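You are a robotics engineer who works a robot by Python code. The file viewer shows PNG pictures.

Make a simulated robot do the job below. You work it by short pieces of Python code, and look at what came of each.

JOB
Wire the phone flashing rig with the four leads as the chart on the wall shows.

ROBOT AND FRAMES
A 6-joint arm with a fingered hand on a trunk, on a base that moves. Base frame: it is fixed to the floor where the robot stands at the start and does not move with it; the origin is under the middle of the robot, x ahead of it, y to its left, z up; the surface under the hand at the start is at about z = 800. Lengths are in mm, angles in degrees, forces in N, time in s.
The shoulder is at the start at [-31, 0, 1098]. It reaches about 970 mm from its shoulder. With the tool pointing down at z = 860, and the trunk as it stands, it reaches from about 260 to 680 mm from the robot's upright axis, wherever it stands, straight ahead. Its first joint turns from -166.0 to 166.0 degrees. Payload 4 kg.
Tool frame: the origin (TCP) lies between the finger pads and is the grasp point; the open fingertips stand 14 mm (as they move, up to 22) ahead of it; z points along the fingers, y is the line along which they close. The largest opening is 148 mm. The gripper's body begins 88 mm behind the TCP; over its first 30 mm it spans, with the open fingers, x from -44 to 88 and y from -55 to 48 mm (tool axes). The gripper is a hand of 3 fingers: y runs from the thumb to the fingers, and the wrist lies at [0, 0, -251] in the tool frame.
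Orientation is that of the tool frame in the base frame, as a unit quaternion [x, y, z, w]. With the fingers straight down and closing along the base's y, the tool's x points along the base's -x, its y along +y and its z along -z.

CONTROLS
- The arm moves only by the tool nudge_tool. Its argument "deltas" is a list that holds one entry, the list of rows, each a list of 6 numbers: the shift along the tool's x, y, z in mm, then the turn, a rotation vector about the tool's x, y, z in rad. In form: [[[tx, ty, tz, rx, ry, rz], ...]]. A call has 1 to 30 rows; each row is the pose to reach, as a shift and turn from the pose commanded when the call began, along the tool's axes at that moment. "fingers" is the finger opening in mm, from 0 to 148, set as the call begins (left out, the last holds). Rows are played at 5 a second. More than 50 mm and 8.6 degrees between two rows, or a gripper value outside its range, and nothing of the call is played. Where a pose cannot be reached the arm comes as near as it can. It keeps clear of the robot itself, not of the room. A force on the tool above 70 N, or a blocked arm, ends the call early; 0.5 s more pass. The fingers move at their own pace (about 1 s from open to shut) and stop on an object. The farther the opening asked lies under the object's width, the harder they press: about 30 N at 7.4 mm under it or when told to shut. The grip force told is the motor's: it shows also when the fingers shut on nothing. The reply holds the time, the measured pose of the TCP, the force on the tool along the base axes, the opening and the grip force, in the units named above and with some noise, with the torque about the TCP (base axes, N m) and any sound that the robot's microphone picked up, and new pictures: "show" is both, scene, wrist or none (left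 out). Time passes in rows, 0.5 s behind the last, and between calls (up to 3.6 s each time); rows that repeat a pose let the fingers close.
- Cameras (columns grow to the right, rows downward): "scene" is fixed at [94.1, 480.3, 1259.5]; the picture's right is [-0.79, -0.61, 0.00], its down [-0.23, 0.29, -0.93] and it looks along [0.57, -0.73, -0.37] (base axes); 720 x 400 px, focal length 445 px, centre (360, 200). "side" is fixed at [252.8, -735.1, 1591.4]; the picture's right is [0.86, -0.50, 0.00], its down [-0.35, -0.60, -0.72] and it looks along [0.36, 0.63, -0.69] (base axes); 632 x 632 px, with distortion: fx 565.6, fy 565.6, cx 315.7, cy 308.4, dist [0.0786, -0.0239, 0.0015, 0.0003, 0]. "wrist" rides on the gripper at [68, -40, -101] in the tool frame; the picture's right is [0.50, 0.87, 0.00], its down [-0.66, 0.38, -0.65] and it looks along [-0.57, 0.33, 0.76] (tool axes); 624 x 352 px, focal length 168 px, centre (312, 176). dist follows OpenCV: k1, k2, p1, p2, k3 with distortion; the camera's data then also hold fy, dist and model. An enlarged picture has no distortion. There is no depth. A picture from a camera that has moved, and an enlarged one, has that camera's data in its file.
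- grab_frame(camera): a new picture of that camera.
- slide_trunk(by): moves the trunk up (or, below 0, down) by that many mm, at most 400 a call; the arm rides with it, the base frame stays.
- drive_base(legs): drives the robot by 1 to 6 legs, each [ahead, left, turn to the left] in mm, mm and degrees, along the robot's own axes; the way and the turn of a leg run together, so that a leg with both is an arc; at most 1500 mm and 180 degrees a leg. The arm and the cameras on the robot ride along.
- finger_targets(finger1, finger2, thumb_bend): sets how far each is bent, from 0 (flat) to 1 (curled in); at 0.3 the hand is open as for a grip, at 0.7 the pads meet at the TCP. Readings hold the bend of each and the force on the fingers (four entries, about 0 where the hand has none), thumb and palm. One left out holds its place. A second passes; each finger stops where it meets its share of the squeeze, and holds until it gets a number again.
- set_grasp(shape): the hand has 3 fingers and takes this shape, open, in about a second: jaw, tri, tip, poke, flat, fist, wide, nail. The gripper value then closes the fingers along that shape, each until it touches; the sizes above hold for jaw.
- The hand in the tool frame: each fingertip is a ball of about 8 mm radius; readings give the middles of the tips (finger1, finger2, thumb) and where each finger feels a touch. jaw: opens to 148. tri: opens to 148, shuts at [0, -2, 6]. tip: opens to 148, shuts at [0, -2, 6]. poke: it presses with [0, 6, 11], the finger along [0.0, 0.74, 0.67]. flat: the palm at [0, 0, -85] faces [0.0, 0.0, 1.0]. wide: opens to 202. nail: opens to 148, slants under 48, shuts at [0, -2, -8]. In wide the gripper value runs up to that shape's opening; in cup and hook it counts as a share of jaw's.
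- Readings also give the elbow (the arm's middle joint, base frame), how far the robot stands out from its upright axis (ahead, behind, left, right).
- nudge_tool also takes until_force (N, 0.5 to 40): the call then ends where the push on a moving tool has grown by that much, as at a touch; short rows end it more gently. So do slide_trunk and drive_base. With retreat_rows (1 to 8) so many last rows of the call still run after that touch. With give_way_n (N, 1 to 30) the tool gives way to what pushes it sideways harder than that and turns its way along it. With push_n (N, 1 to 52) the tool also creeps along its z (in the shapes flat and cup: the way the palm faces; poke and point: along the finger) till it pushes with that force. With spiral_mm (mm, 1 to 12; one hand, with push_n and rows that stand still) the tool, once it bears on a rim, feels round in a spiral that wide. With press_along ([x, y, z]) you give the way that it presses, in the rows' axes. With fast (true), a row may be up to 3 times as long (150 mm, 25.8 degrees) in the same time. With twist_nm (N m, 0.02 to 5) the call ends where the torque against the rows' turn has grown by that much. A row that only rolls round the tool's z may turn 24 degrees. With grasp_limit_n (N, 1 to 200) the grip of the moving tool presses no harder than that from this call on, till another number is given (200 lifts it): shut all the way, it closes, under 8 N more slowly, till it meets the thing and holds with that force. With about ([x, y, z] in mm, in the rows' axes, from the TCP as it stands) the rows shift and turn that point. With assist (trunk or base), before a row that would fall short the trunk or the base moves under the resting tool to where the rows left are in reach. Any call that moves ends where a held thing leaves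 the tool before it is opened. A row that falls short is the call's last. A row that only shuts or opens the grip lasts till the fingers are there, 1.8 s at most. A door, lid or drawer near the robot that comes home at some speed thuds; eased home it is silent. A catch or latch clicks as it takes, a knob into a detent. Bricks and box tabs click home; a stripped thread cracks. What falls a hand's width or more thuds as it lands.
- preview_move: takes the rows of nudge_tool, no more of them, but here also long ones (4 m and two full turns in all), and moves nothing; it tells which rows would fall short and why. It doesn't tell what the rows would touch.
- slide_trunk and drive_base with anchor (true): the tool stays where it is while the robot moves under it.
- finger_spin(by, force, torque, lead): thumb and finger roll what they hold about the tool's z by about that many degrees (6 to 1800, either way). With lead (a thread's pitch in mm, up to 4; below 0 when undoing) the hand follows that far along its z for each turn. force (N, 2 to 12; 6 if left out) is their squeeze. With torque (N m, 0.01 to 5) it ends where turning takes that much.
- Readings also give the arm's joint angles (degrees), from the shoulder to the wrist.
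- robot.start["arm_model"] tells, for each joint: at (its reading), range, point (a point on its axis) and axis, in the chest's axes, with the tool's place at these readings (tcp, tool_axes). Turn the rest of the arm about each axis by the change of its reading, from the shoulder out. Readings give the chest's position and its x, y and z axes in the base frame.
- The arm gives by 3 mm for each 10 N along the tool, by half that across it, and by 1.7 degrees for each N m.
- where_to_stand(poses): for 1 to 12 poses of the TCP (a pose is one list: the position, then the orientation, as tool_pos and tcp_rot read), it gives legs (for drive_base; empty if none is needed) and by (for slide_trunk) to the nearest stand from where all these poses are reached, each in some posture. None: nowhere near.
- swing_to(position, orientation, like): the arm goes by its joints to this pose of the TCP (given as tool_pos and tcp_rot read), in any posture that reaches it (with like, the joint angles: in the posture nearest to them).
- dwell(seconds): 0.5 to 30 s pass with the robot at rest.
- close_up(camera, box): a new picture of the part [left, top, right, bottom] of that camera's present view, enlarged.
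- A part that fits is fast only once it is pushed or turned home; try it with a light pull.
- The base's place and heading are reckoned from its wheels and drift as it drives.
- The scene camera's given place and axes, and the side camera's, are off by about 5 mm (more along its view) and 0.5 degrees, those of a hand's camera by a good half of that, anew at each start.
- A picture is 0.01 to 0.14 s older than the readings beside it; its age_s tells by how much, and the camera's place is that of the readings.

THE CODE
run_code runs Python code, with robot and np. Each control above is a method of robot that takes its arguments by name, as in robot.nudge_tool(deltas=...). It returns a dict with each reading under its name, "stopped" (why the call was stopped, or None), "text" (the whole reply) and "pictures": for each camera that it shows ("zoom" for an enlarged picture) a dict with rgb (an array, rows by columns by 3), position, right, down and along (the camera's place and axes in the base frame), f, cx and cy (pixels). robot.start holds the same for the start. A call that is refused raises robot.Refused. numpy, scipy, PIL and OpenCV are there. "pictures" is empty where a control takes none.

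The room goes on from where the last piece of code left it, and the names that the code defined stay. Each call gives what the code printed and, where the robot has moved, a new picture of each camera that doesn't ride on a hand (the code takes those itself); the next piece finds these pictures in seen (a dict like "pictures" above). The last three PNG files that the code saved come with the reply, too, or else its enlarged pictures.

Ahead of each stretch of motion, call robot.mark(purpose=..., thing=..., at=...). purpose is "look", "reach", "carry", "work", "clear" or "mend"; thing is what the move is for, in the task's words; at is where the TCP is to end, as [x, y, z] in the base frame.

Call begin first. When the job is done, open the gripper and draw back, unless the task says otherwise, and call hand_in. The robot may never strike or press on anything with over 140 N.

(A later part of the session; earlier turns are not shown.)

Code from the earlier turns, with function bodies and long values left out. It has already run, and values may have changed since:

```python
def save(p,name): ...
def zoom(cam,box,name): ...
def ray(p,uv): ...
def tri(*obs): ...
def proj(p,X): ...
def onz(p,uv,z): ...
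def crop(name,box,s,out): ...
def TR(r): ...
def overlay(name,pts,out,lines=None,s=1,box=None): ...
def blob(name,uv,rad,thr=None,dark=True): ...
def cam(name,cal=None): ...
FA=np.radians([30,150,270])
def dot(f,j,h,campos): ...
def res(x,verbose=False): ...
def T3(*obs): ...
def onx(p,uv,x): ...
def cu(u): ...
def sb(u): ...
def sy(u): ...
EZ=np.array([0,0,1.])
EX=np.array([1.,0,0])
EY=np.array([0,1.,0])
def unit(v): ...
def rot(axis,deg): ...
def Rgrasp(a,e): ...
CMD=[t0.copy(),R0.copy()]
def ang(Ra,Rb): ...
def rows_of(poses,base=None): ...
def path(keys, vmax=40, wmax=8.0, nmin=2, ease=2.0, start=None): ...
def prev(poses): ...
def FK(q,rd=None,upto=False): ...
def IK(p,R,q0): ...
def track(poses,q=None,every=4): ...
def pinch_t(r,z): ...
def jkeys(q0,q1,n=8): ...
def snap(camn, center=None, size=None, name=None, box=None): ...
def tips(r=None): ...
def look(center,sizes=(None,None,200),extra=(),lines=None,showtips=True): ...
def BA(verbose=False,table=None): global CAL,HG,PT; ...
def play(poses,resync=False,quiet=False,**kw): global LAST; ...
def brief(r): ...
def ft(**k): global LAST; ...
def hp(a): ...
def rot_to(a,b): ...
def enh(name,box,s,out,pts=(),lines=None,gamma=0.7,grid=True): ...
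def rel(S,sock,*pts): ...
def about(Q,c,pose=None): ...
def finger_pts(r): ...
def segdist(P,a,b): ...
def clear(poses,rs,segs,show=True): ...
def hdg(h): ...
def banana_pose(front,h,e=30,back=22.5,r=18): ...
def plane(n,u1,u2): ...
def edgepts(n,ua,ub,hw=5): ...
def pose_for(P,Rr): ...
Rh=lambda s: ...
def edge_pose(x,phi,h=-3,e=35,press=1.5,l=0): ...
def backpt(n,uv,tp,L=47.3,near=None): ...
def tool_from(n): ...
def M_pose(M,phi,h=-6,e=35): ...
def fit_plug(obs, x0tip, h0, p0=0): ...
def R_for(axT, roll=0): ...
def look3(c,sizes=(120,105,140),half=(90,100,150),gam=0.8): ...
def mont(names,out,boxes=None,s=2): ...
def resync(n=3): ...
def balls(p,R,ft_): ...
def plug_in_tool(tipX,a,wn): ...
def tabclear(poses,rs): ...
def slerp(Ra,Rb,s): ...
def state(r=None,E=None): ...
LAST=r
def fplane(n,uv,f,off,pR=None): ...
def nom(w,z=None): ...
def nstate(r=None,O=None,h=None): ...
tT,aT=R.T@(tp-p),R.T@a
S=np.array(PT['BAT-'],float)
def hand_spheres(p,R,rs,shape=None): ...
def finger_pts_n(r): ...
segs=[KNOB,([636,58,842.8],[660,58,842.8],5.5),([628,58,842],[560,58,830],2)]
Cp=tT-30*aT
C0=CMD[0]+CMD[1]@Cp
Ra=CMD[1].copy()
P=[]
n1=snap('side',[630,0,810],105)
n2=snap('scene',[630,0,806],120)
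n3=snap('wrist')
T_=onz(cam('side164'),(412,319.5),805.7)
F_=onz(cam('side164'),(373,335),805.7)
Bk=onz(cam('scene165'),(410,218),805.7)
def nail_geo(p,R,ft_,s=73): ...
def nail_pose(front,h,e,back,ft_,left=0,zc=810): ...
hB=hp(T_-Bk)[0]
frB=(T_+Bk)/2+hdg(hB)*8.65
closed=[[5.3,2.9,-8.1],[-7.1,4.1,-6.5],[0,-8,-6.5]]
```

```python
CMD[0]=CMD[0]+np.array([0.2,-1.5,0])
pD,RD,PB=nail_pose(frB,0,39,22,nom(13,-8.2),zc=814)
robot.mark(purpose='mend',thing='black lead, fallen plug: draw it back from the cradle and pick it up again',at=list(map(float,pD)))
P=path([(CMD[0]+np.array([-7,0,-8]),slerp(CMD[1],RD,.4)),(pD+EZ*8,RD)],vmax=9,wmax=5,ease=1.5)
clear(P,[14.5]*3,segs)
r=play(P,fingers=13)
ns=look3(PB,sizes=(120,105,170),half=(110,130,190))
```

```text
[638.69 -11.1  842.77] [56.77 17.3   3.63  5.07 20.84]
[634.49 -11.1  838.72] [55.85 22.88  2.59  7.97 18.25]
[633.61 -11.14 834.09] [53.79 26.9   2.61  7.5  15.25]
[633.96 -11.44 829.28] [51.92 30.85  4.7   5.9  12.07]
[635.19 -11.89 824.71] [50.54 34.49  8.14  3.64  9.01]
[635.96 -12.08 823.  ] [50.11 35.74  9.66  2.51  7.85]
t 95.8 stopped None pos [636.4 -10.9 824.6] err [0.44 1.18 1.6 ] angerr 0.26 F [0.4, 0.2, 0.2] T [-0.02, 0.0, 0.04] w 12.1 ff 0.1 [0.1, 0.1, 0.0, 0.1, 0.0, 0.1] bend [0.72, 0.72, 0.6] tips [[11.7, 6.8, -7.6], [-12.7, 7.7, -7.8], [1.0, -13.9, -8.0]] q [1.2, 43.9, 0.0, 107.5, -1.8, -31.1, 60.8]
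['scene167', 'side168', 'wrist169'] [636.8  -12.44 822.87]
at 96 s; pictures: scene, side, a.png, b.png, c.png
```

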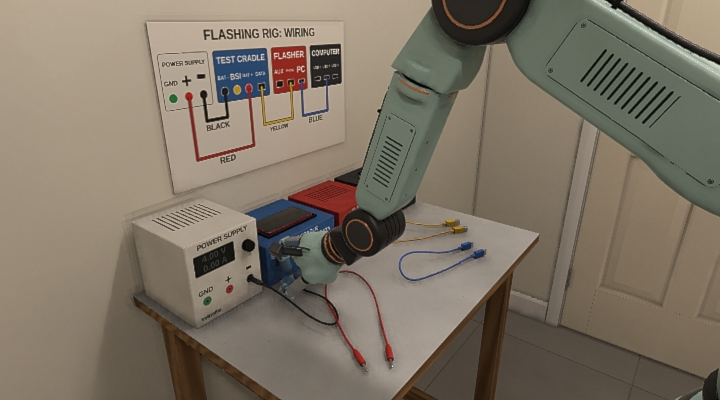

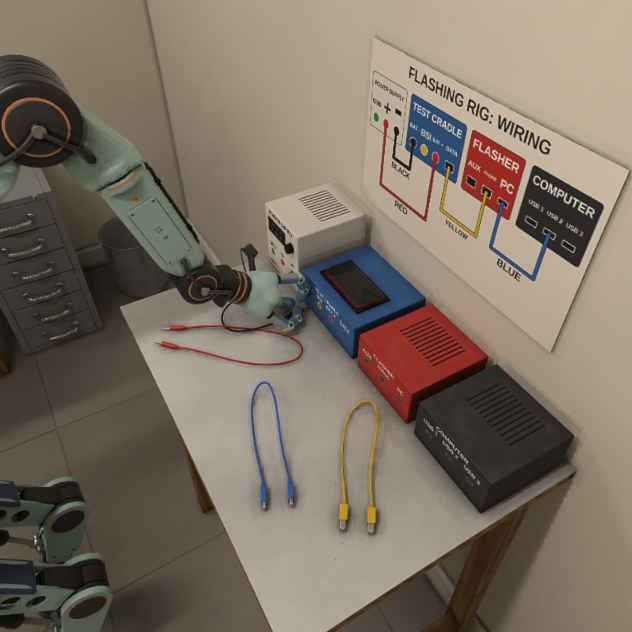

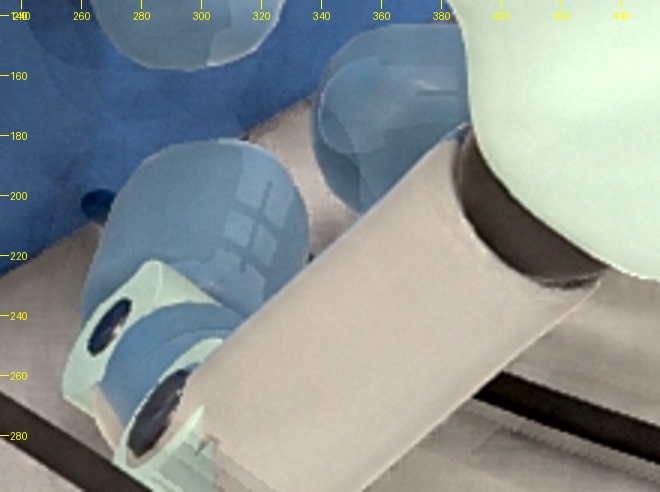

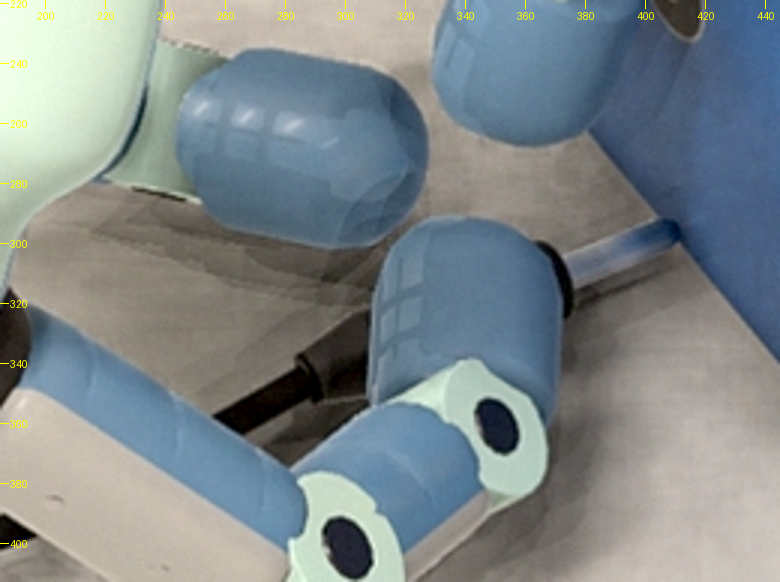

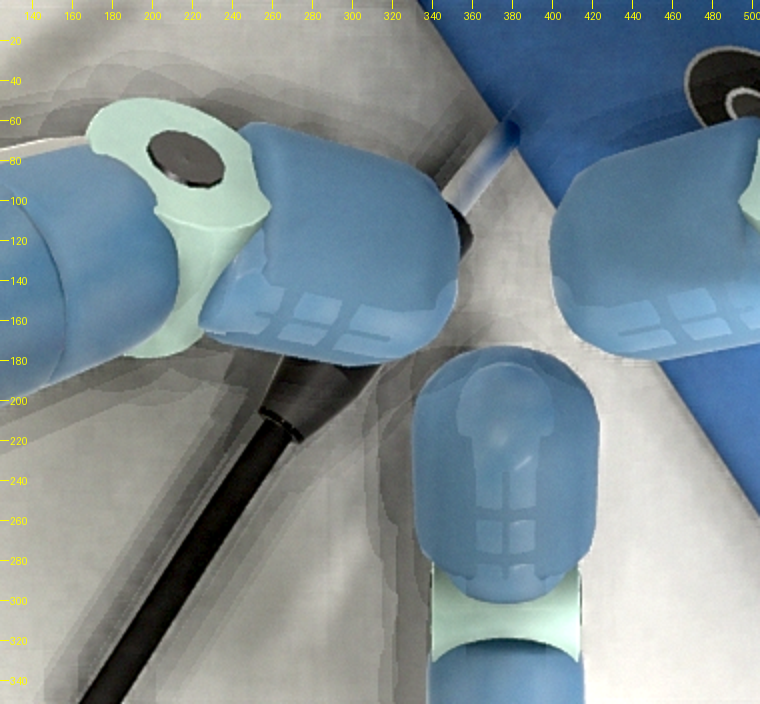

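```python
def hand_at(wn,obs,z):
    # true tool position from the wrist picture of known points, for a given tool height z
    p,R=tool_from(wn);c=dict(cam(wn));out=[]
    for uv,X in obs:
        c2=dict(c);c2['position']=c['position']+EZ*(z-p[2]);Y=onz(c2,uv,X[2]);out.append(np.r_[p[:2]+(np.array(X)-Y)[:2],z])
    return np.array(out)
T0=np.array([660.4,-12.0,805.7]);B0=np.array([613.2,-12.25,805.7])
for z in (822.5,823.5,824.5): print(hand_at('wrist169',[((381,61),T0),((264.5,213),B0)],z))
p,R=tool_from('wrist169');print(p,CMD[0]);print('sock',onx(cam('wrist169'),(497,53),660.3)-S)
g=nail_geo(p,R,nom(13,-8.0));print([proj(cam('side168'),x['ball']) for x in g],[proj(cam('scene167'),x['ball']) for x in g])
```

```text
[[636.89 -13.53 822.5 ]
 [636.42 -12.97 822.5 ]]
[[636.2  -12.9  823.5 ]
 [636.15 -12.34 823.5 ]]
[[635.52 -12.27 824.5 ]
 [635.89 -11.71 824.5 ]]
[636.8  -12.44 822.87] [635.96 -12.08 823.  ]
sock [ 0.    0.86 -1.33]
[array([359.87, 236.81]), array([339.65, 325.54]), array([296.15, 272.01])] [array([299.21, 121.92]), array([374.15, 174.01]), array([305.32, 215.07])]
at 96 s; pictures: none, as the robot has not moved
```

```python
c0=CMD[0]+np.array([-0.3,0.5,0])
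r=play([(c0-EZ*z,RD) for z in (3,6,8,9.5,11)],until_force=3.5,grasp_limit_n=14)
frB=np.array([645.4,-12.05,805.7]);hB=0;nstate()
c0=CMD[0]-EZ*1.2
r=play([(c0,RD)]+path([(c0-EX*23,RD)],vmax=8,ease=1.5,start=(c0,RD)))
nstate()
ns=look3(PB-EX*20,sizes=(120,105,170),half=(110,130,190))
```

```text
t 97.6 stopped stopped in row 5: the force on the tool changed by as much as was asked; the commanded pose now lies on the row's line, as far along as the tool got pos [636.1 -11.3 813.6] err [0.44 0.28 0.  ] angerr 0.36 F [-0.6, -0.9, 1.6] T [0.04, 0.05, 0.05] w 12.3 ff 0.1 [0.1, 0.4, 0.0, 0.0, 1.2, 0.0] bend [0.72, 0.72, 0.6] tips [[11.7, 6.8, -7.6], [-12.7, 7.7, -7.8], [1.0, -13.9, -8.0]] q [1.2, 45.2, 0.0, 107.1, -1.7, -31.8, 60.9]
  extra {'touch': [None, [-36.8, 13.7, -7.9], [-6.1, -39.2, -8.7]]}
0 ball [-5.5, 0.8, 31.3] corner [-4.6, 5.7, 19.0] touch None touch-ball None
1 ball [-21.4, -14.6, 12.3] corner [-14.7, -4.4, 7.0] touch [-31.3, -29.5, -0.9] touch-ball [ -9.9 -14.9 -13.2]
2 ball [-20.8, 15.6, 13.2] corner [-14.2, 5.4, 8.0] touch [-31.8, 31.6, -0.4] touch-ball [-11.   16.  -13.6]
t 99.1 stopped None pos [613.5 -11.5 814.6] err [0.84 0.08 2.2 ] angerr 0.27 F [0.5, -1.0, 2.7] T [0.03, 0.09, 0.01] w 12.3 ff 0.0 [0.0, 1.1, 0.1, 0.0, 1.5, 0.0] bend [0.72, 0.72, 0.6] tips [[11.7, 6.8, -7.6], [-12.7, 7.7, -7.8], [1.0, -13.9, -8.0]] q [1.3, 43.9, 0.0, 111.6, -1.8, -35.1, 60.8]
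  extra {'touch': [None, [-37.2, 14.3, -7.7], [-5.4, -39.3, -9.0]]}
0 ball [-28.2, 0.5, 32.3] corner [-27.2, 5.5, 20.0] touch None touch-ball None
1 ball [-44.0, -14.8, 13.3] corner [-37.3, -4.6, 8.0] touch [-53.8, -30.4, -0.1] touch-ball [ -9.8 -15.6 -13.4]
2 ball [-43.4, 15.4, 14.2] corner [-36.8, 5.2, 9.0] touch [-54.2, 31.9, 1.2] touch-ball [-10.8  16.5 -13. ]
['scene170', 'side171', 'wrist172'] [613.6  -12.03 812.46]
at 99 s; pictures: scene, side, a.png, b.png, c.png
```

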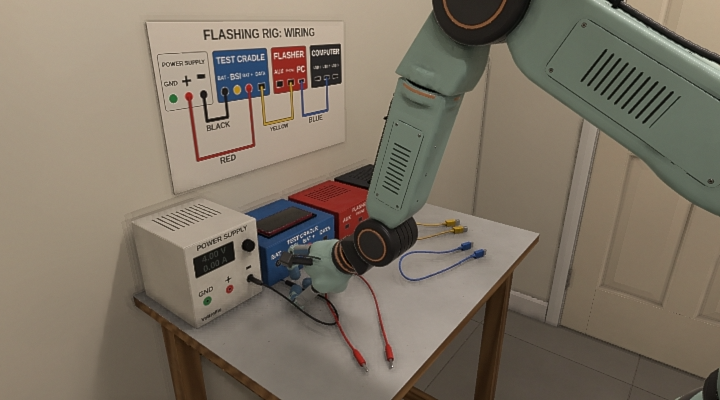

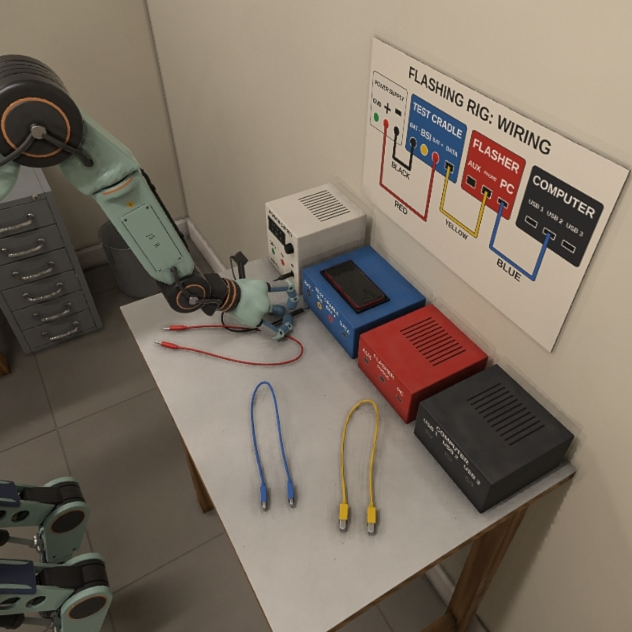

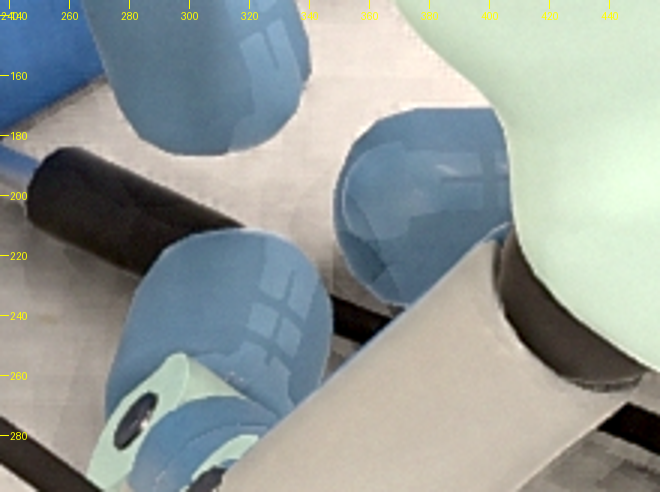

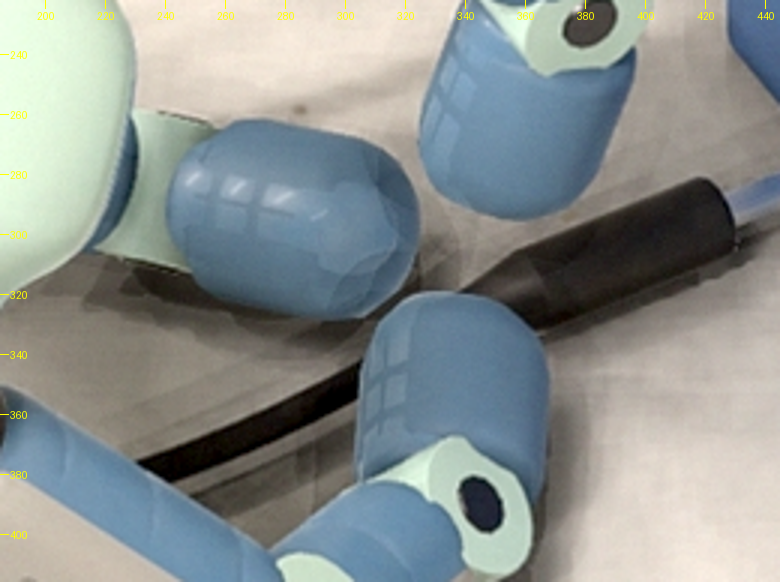

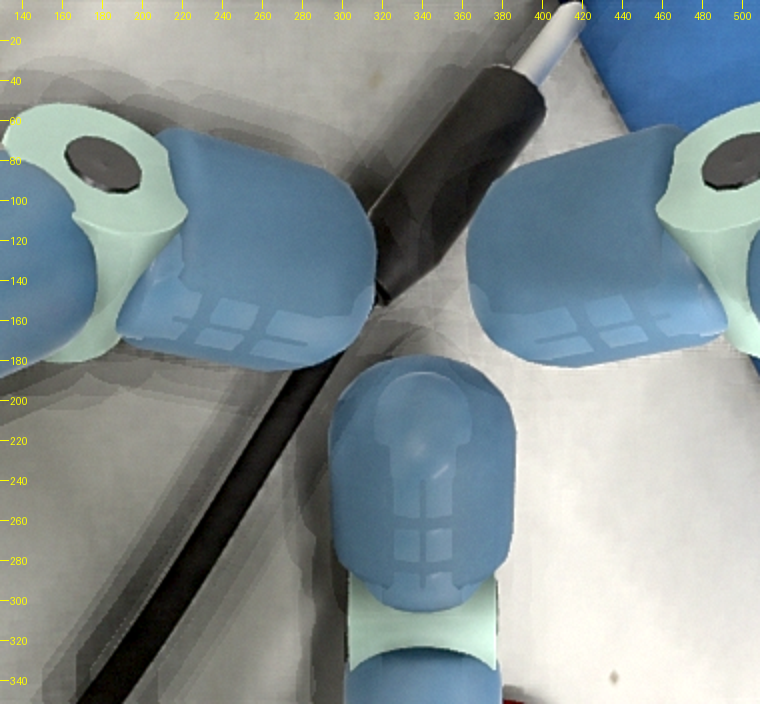

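```python
def zc_of(e): e=np.radians(e);return 800.2+9.3+19.2*(-0.292*np.sin(e)+0.478*np.cos(e))
print(hand_at('wrist172',[((417,2),T0)],813.6),CMD[0])
g=nail_geo(CMD[0],CMD[1],nom(13,-8));print((g[1]['ball']+g[2]['ball'])/2,zc_of(39))
N15=nom(15,-8.2)
fr_=frB+np.array([0,0.3,0])
pa,Ra,_=nail_pose(fr_,0,47,40,N15,zc=zc_of(47)+1.2)
pb,Rb,PB=nail_pose(fr_,0,50,27.2,N15,zc=zc_of(50)-0.3)
P=path([(pa,Ra),(pb,Rb)],vmax=6,wmax=4.5,ease=1.2)
clear(P,[15.5]*3,segs)
r=play(P,fingers=15.5,until_force=6)
nstate()
ns=look3(PB,sizes=(120,105,170),half=(110,130,190))
```

```text
[[614.9  -13.82 813.6 ]] [612.66 -11.58 812.4 ]
[600.4  -11.58 811.27] 813.1041129354857
[613.4  -11.63 812.43] [59.06 53.26 10.93 23.47 -2.46]
[615.84 -11.72 812.46] [56.71 51.11  9.69 18.7  -0.97]
[619.41 -11.75 812.4 ] [54.85 48.32  8.93 13.14  0.27]
[624.26 -11.75 811.49] [54.06 45.64  9.19  7.51 -0.13]
[628.97 -11.75 810.27] [53.39 43.07  9.69  2.21 -0.96]
[630.96 -11.75 809.74] [53.18 41.81  9.94 -0.01 -1.33]
t 100.7 stopped None pos [631.  -11.5 809.8] err [0.04 0.25 0.06] angerr 0.34 F [-1.4, -0.8, 2.1] T [0.04, 0.05, 0.03] w 15.8 ff 0.1 [0.1, 1.0, 0.0, 0.0, 1.8, 0.0] bend [0.71, 0.71, 0.59] tips [[13.2, 7.6, -7.8], [-13.5, 8.1, -7.3], [-0.3, -15.8, -7.8]] q [1.2, 43.3, 0.0, 102.2, -3.3, -14.0, 62.4]
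  extra {'touch': [None, [-37.1, 15.7, -7.3], [-5.2, -40.3, -7.3]]}
0 ball [-6.1, 0.6, 27.7] corner [-7.6, 5.5, 15.5] touch None touch-ball None
1 ball [-26.6, -15.5, 10.1] corner [-21.0, -5.3, 3.7] touch [-37.9, -31.5, -0.3] touch-ball [-11.3 -16.  -10.4]
2 ball [-27.2, 16.4, 10.1] corner [-21.7, 6.2, 3.7] touch [-37.9, 32.9, -0.6] touch-ball [-10.7  16.5 -10.7]
['scene173', 'side174', 'wrist175'] [631.9  -13.22 809.48]
at 101 s; pictures: scene, side, a.png, b.png, c.png
```

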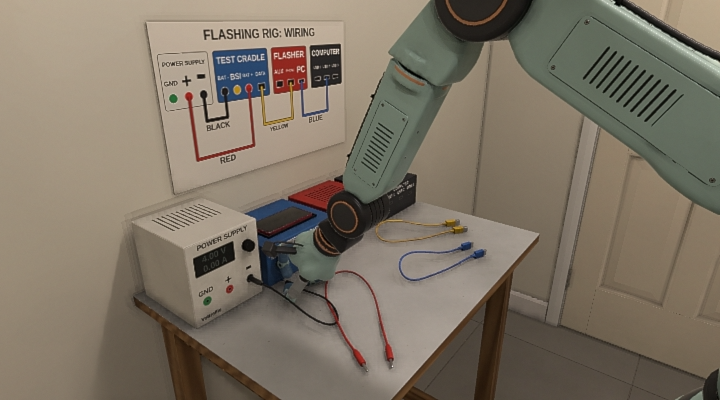

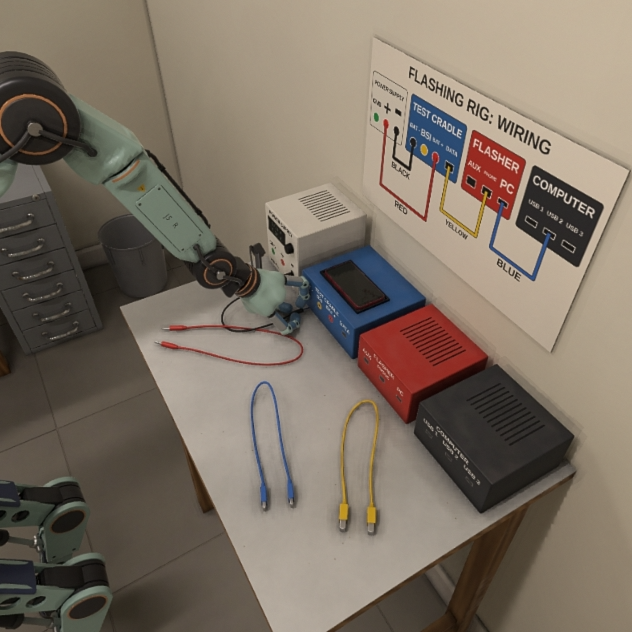

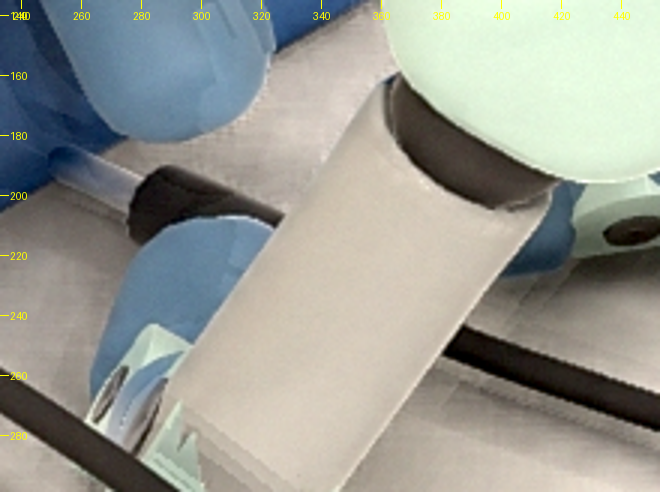

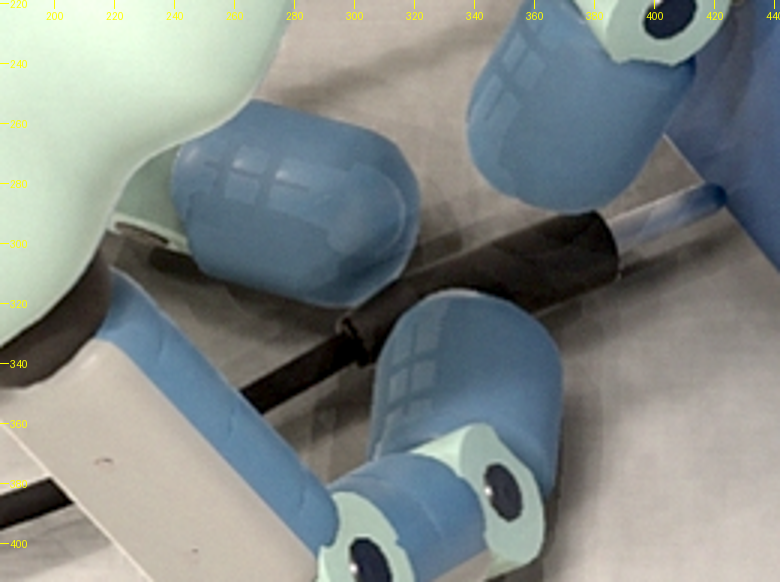

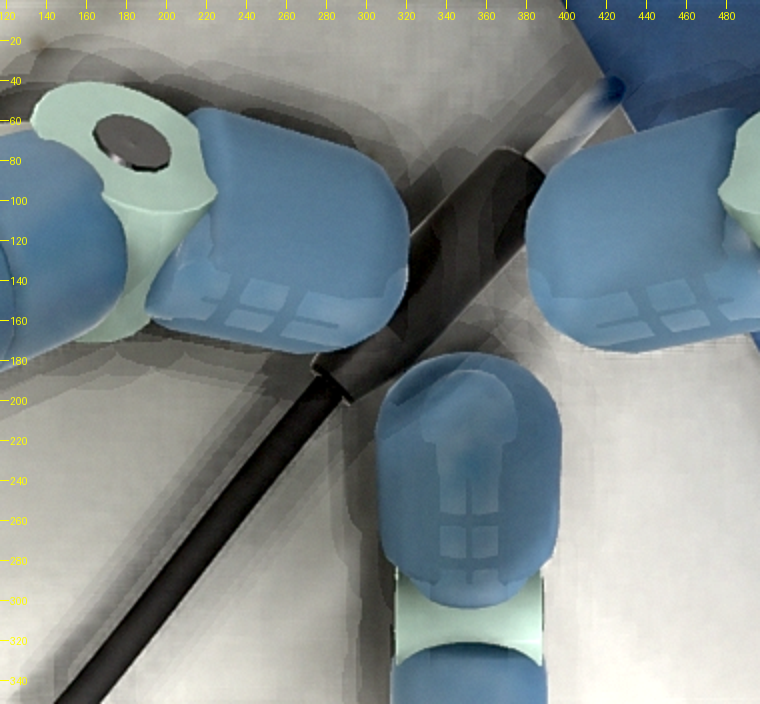

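```python
N8=nom(8,-8.0)
pc,Rc,_=nail_pose(fr_,0,53,25.8,N8,zc=zc_of(53)-1.0)
print(pc,CMD[0])
P=[(CMD[0]*.6+pc*.4,slerp(CMD[1],Rc,.4)),(pc,Rc),(pc,Rc)]
r=play(P,fingers=6.5,grasp_limit_n=16)
nstate()
ns=look3(PB,sizes=(120,105,170),half=(110,130,190))
```

```text
[630.77 -11.75 806.92] [630.96 -11.75 809.74]
t 101.7 stopped None pos [632.1 -10.5 806.8] err [ 1.33  1.25 -0.12] angerr 0.47 F [0.3, -0.4, 1.3] T [0.04, 0.08, 0.0] w 7.9 ff 7.7 [0.0, 8.0, 0.1, 0.0, 10.0, 0.1] bend [0.78, 0.74, 0.61] tips [[4.3, 2.9, -12.8], [-7.2, 9.2, -10.4], [-0.4, -11.9, -7.8]] q [1.0, 43.4, 0.0, 100.2, -3.1, -9.2, 62.2]
  extra {'touch': [None, [-3.8, 3.4, -4.0], [-3.3, -7.2, -2.3]]}
0 ball [-15.1, 1.3, 22.2] corner [-17.2, 6.2, 10.1] touch None touch-ball None
1 ball [-22.4, -12.3, 13.9] corner [-17.2, -2.1, 7.1] touch [-17.0, -3.3, 8.9] touch-ball [ 5.4  9.  -5. ]
2 ball [-24.6, 14.0, 8.9] corner [-19.4, 3.7, 2.2] touch [-19.8, 6.1, 4.6] touch-ball [ 4.8 -7.9 -4.3]
['scene176', 'side177', 'wrist178'] [633.25 -13.23 806.19]
at 102 s; pictures: scene, side, a.png, b.png, c.png
```

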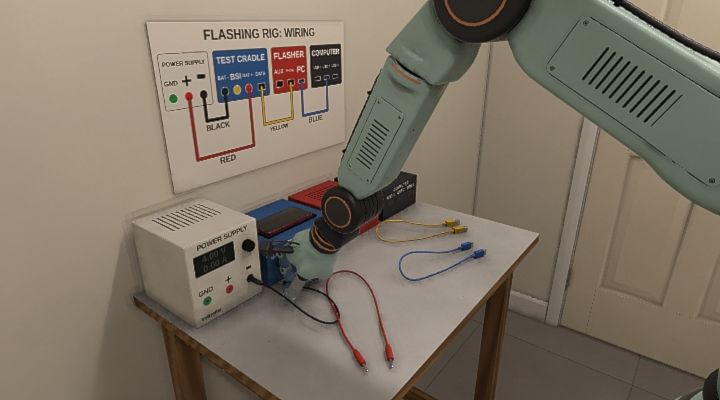

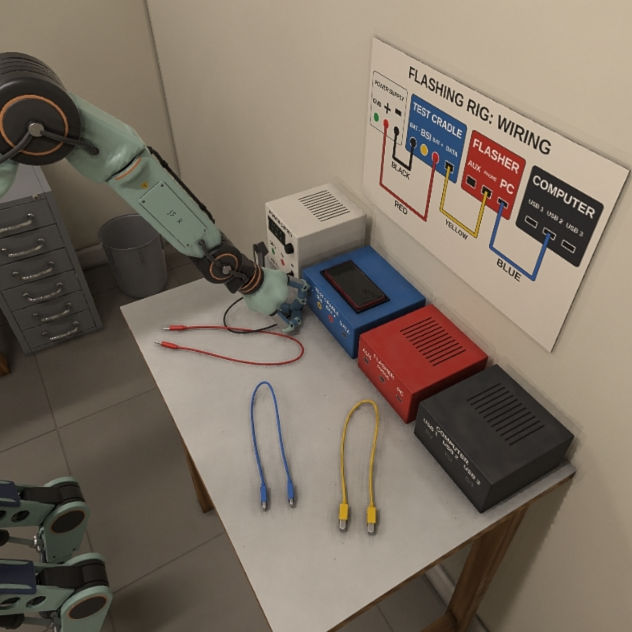

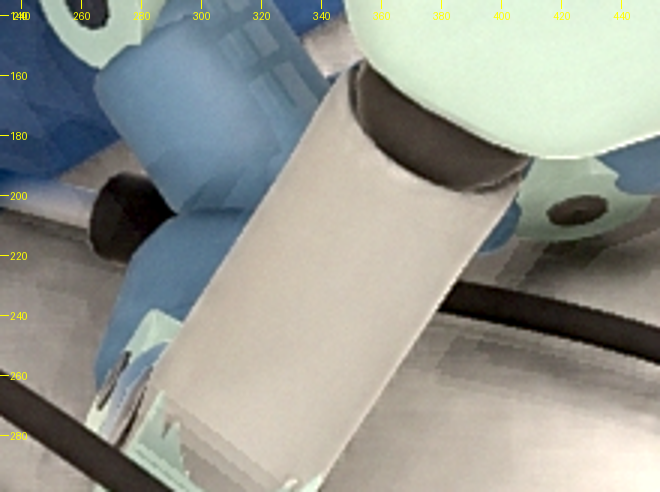

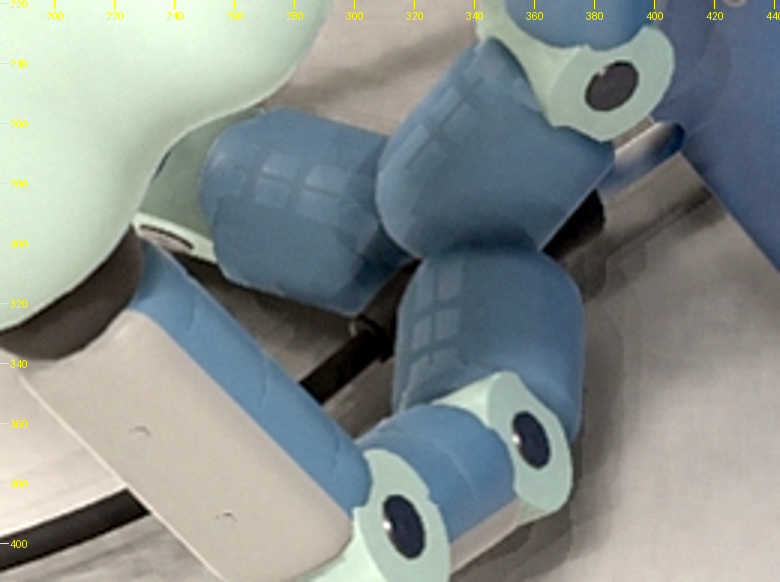

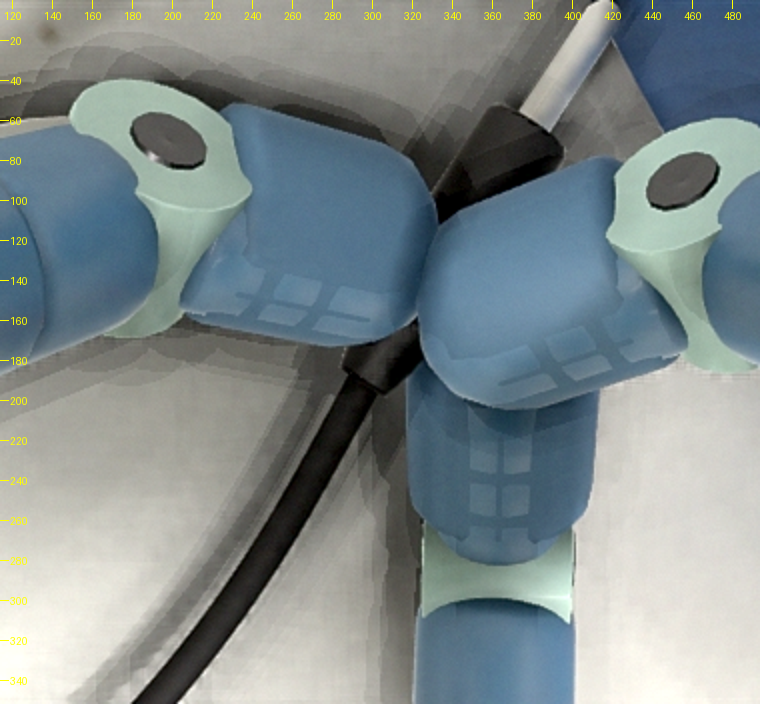

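```python
tp,a=fit_plug([('side177',(408.5,263.5),0),('side177',(306,332),47.3),('wrist178',(417,0),0),('wrist178',(382,64),15),('wrist178',(297.5,188),47.3),('scene176',(266,208),15)],T0,10)
p,R=tool_from('wrist178');tT,aT=R.T@(tp-p),R.T@a;print('tip in tool',tT,'axis',aT,'off z %.1f'%np.degrees(np.arccos(aT[2])),'toward',np.degrees(np.arctan2(aT[1],aT[0])))
def grip_report(tT,aT,r=None):
    r=r or LAST
    up=-unit(EZ-aT*aT[2]);lf=np.cross(up,aT)
    f=lambda X:np.round([(X-tT)@aT,(X-tT)@lf,(X-tT)@up],1)
    for i,g in enumerate(nail_geo(np.zeros(3),np.eye(3),r['fingertips'])):
        c=(r.get('touch') or [None]*3)[i]
        print(i,'ball',f(g['ball']),'joint',f(g['joint']),'c1',f(g['c1']),'c2',f(g['c2']),'touch',None if c is None else f(np.array(c)))
grip_report(tT,aT)
```

```text
tip [661.48  -2.33 806.61] heading/pitch [14.58 -0.56] res [ 3.71 -0.25  3.82 -0.7   1.   -0.16 -2.88 -3.65 -3.44  4.73  0.33 -2.25]
tip in tool [25.31  1.96 16.47] axis [0.79 0.17 0.58] off z 54.2 toward 11.764200850703066
0 ball [-32.1  -6.   14. ] joint [-21.2 -11.8  28.7] c1 [-35.2  -8.    1.2] c2 [-32.7   1.5   3.1] touch None
1 ball [-42.4 -15.5   3.5] joint [-56.8 -27.7   0.1] c1 [-34.8  -5.8  -1.4] c2 [-29.4 -13.3   2.5] touch [-34.9  -7.3   0.1]
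2 ball [-37.8  10.9   3.7] joint [-44.1  28.9   6. ] c1 [-27.4   3.2   0.7] c2 [-35.4   1.2  -5. ] touch [-35.2   3.1  -2.2]
at 102 s; pictures: none, as the robot has not moved
```

```python
up=-unit(EZ-aT*aT[2]);lf=np.cross(up,aT);tT=tT-1.0*lf
R1=rot(EY,-4)@R_for(aT,-12)
p1=S+np.array([-9,0,0])-R1@tT
print(hp(R1[:,2]),p1)
robot.mark(purpose='carry',thing='black lead, free plug, to the cradle BAT- socket',at=list(map(float,p1)))
P=path([(CMD[0]+np.array([-7,0,6]),slerp(CMD[1],R1,.1)),(p1+np.array([-2,0,-9]),slerp(CMD[1],R1,.8)),(p1,R1)],vmax=11,wmax=5,ease=1.5)
clear(P,[5,11.5,12],segs)
r=play(P)
ns=look3(S-EX*10,sizes=(120,105,170),half=(100,100,170))
```

```text
[-14.8  -48.66] [621.37 -12.09 839.75]
[628.18 -11.75 808.67] [55.79 43.09 10.96  7.56 -0.3 ]
[623.   -11.76 814.6 ] [55.62 43.01  8.01 13.43  5.36]
[620.61 -11.92 821.3 ] [54.82 39.8   5.28 17.22 11.56]
[619.43 -12.08 828.65] [54.13 36.09  4.99 19.39 18.45]
[620.45 -12.09 836.76] [52.84 32.07  8.1  18.94 26.25]
[621.37 -12.09 839.75] [52.3  30.65  9.77 18.19 29.15]
t 103.4 stopped None pos [622.9 -11.5 840.3] err [1.53 0.59 0.55] angerr 0.51 F [-0.4, 0.7, -0.6] T [-0.02, 0.02, -0.01] w 8.5 ff 4.7 [0.0, 4.7, 0.0, 0.0, 4.7, 0.0] bend [0.76, 0.72, 0.61] tips [[6.4, 3.0, -11.3], [-11.6, 6.5, -7.1], [-0.5, -13.0, -8.2]] q [-3.7, 39.4, 0.0, 104.6, 46.3, -17.7, 28.5]
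  extra {'touch': [None, [-9.7, 1.6, -0.8], [-5.1, -6.7, -1.0]]}
['scene179', 'side180', 'wrist181'] [623.41 -13.21 841.  ]
at 103 s; pictures: scene, side, a.png, b.png, c.png
```

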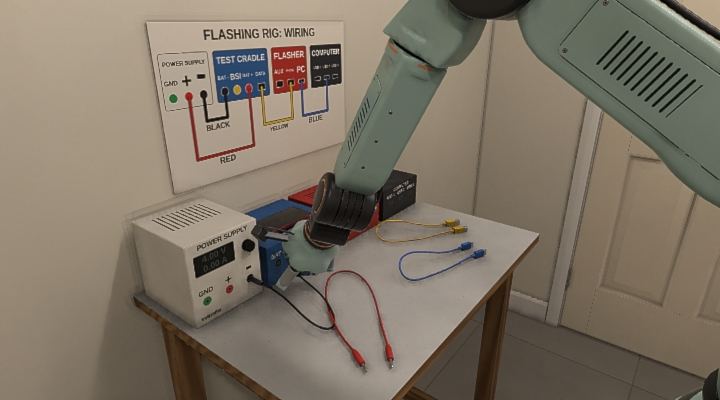

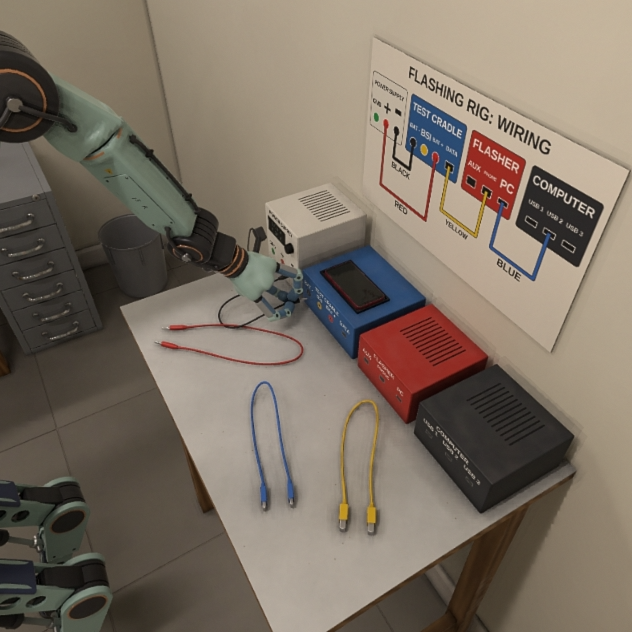

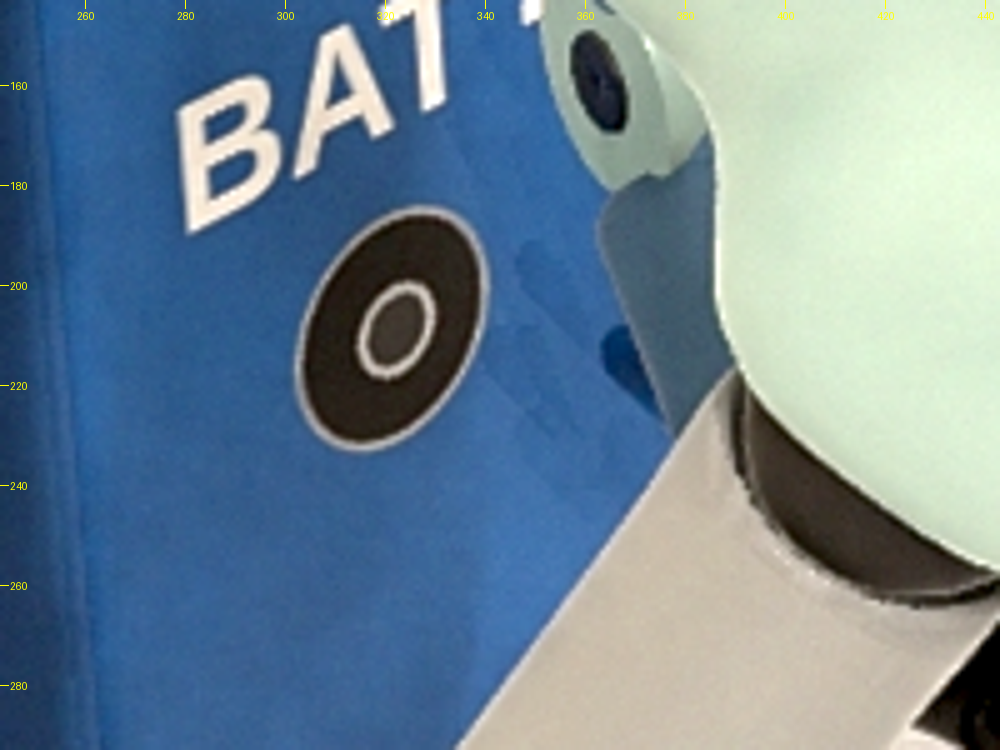

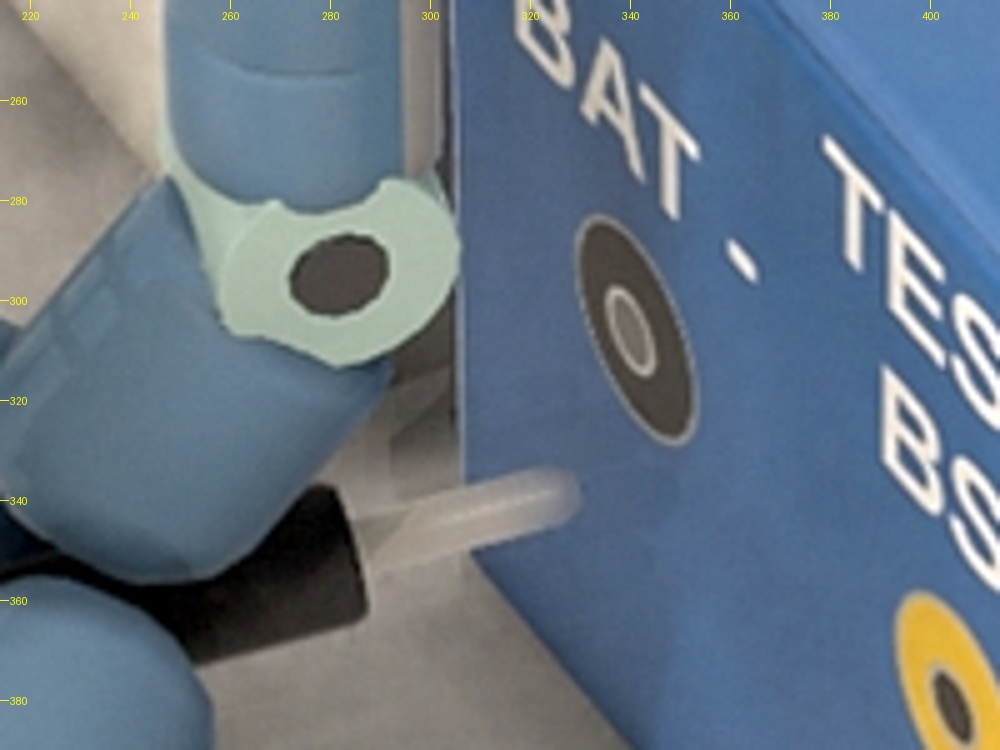

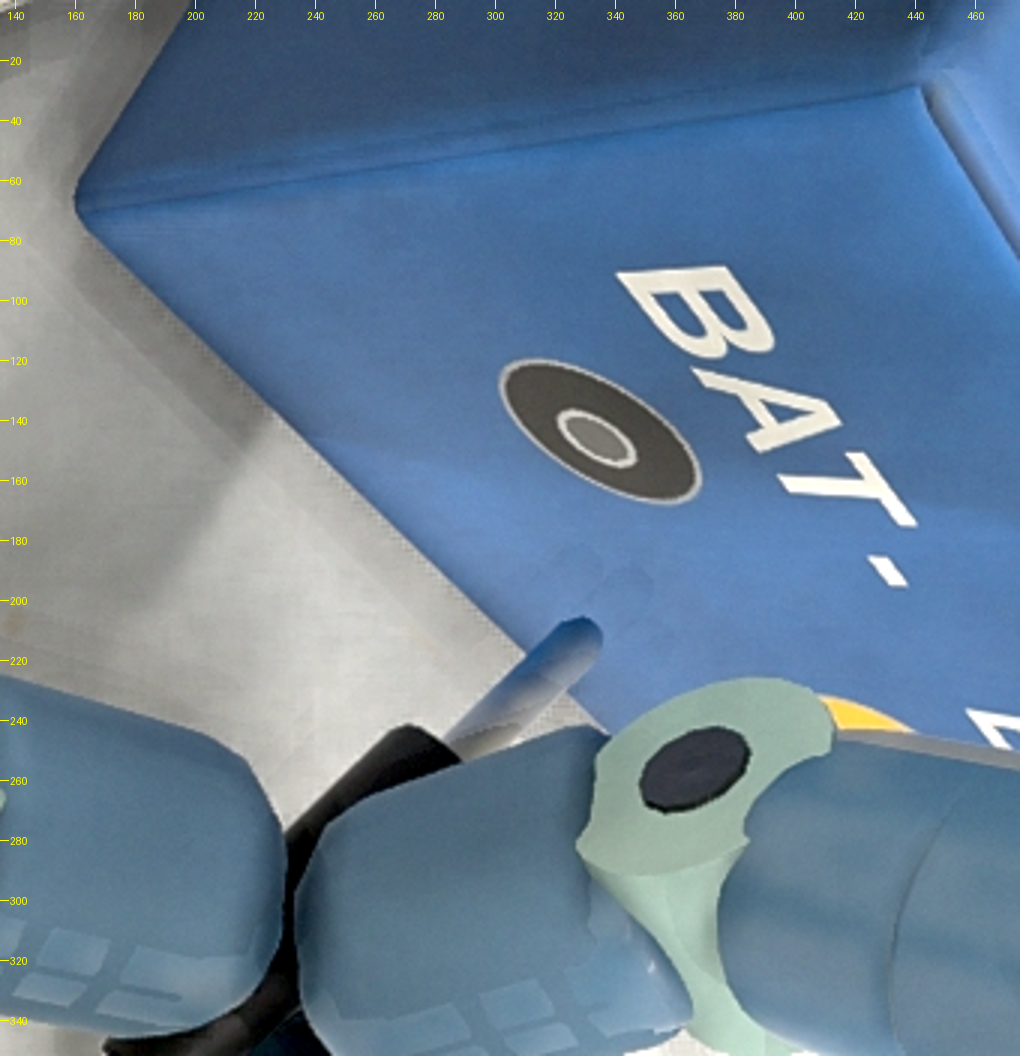

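```python
def fit_rel(S,sock,obs,h0=0,p0=0,x0=None):
    off={n:proj(cam(n),S)-np.array(uv) for n,uv in sock}
    tp,a=fit_plug([(n,np.array(uv)+off.get(n,0),d) for n,uv,d in obs],S-EX*8 if x0 is None else x0,h0,p0);print('rel',tp-S);return tp,a
tp,a=fit_rel(S,[('scene179',(322,209)),('side180',(340,306)),('wrist181',(333.5,146))],
 [('scene179',(365,210.5),0),('side180',(329.5,338),0),('side180',(284.5,349.5),15),('wrist181',(332,207.5),0),('wrist181',(284,255),15),('scene179',(442,287),47.3)])
# true tool position: the wrist picture's socket
p,R=tool_from('wrist181');Y=onx(cam('wrist181'),(333.5,146),660.3);print('wrist-seen socket',Y-S);p=p-(Y-S);print(p,CMD[0])
tT,aT=R.T@(tp-p),R.T@a;print('tip in tool',tT,'axis',aT,'off z %.1f'%np.degrees(np.arccos(aT[2])),'toward',np.degrees(np.arctan2(aT[1],aT[0])))
grip_report(tT,aT)
```

```text
tip [650.95 -19.27 840.87] heading/pitch [-14.77   6.04] res [ 0.45  0.46  0.43 -1.05  1.29 -0.71 -0.56  1.24 -0.35 -0.65  0.35 -0.06]
rel [-9.35 -9.65 -1.84]
wrist-seen socket [ 0.   -0.67  0.87]
[623.41 -12.54 840.13] [621.37 -12.09 839.75]
tip in tool [19.2  10.5  18.05] axis [0.71 0.41 0.57] off z 55.0 toward 30.06610529607804
0 ball [-27.3   0.1  17.7] joint [-15.4   0.1  32.9] c1 [-29.7  -4.9   5.7] c2 [-29.7   5.1   5.7] touch None
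1 ball [-39.5 -14.3   4.1] joint [-50.2 -30.2   3.4] c1 [-34.5  -4.1  -2.8] c2 [-27.4  -9.1   2.2] touch [-34.9  -6.8  -1.5]
2 ball [-40.2  12.8   4.9] joint [-51.   28.7   4.2] c1 [-28.2   7.6   3. ] c2 [-35.3   2.6  -2. ] touch [-35.2   2.7  -1.4]
at 103 s; pictures: none, as the robot has not moved
```

```python
def aim(tp,a,tT,goal,gdir,roll=0):
    # pose that takes the measured tip tp (direction a) to goal, pointing along gdir
    Q=rot(gdir,roll)@rot(EZ,hp(gdir)[0])@rot(EY,-(hp(gdir)[1]-hp(a)[1]))@rot(EZ,-hp(a)[0]);Rn=Q@CMD[1]
    return CMD[0]+CMD[1]@tT+(goal-tp)-Rn@tT,Rn
gd=np.array([np.cos(np.radians(6)),0,np.sin(np.radians(6))])
p1,R1=aim(tp,a,tT,S+np.array([-4.5,0,0.1]),gd)
P=path([(p1,R1)],vmax=5,wmax=5,ease=1.3);print(hp(R1[:,2]));clear(P[-1:],[7,13,13],segs)
r=play(P)
ns=look3(S-EX*10,sizes=(120,105,170),half=(100,100,170))
```

```text
[ -0.02 -48.7 ]
[625.42  -9.68 841.71] [45.94 34.98 17.18 12.21 30.83]
t 104.7 stopped None pos [624.9  -8.8 841.7] err [-0.52  0.88 -0.01] angerr 0.40 F [-0.7, -0.3, -0.1] T [-0.01, 0.03, 0.01] w 8.8 ff 4.4 [0.0, 3.9, 0.0, 0.0, 3.9, 0.0] bend [0.75, 0.72, 0.61] tips [[7.3, 4.4, -11.3], [-10.8, 7.2, -7.9], [-0.3, -12.7, -8.0]] q [1.1, 38.8, 0.0, 105.4, -3.6, -14.0, 62.7]
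  extra {'touch': [None, [-8.7, -0.8, -0.4], [-5.0, -8.1, -1.4]]}
['scene182', 'side183', 'wrist184'] [626.21 -10.82 842.23]
at 105 s; pictures: scene, side, a.png, b.png, c.png
```

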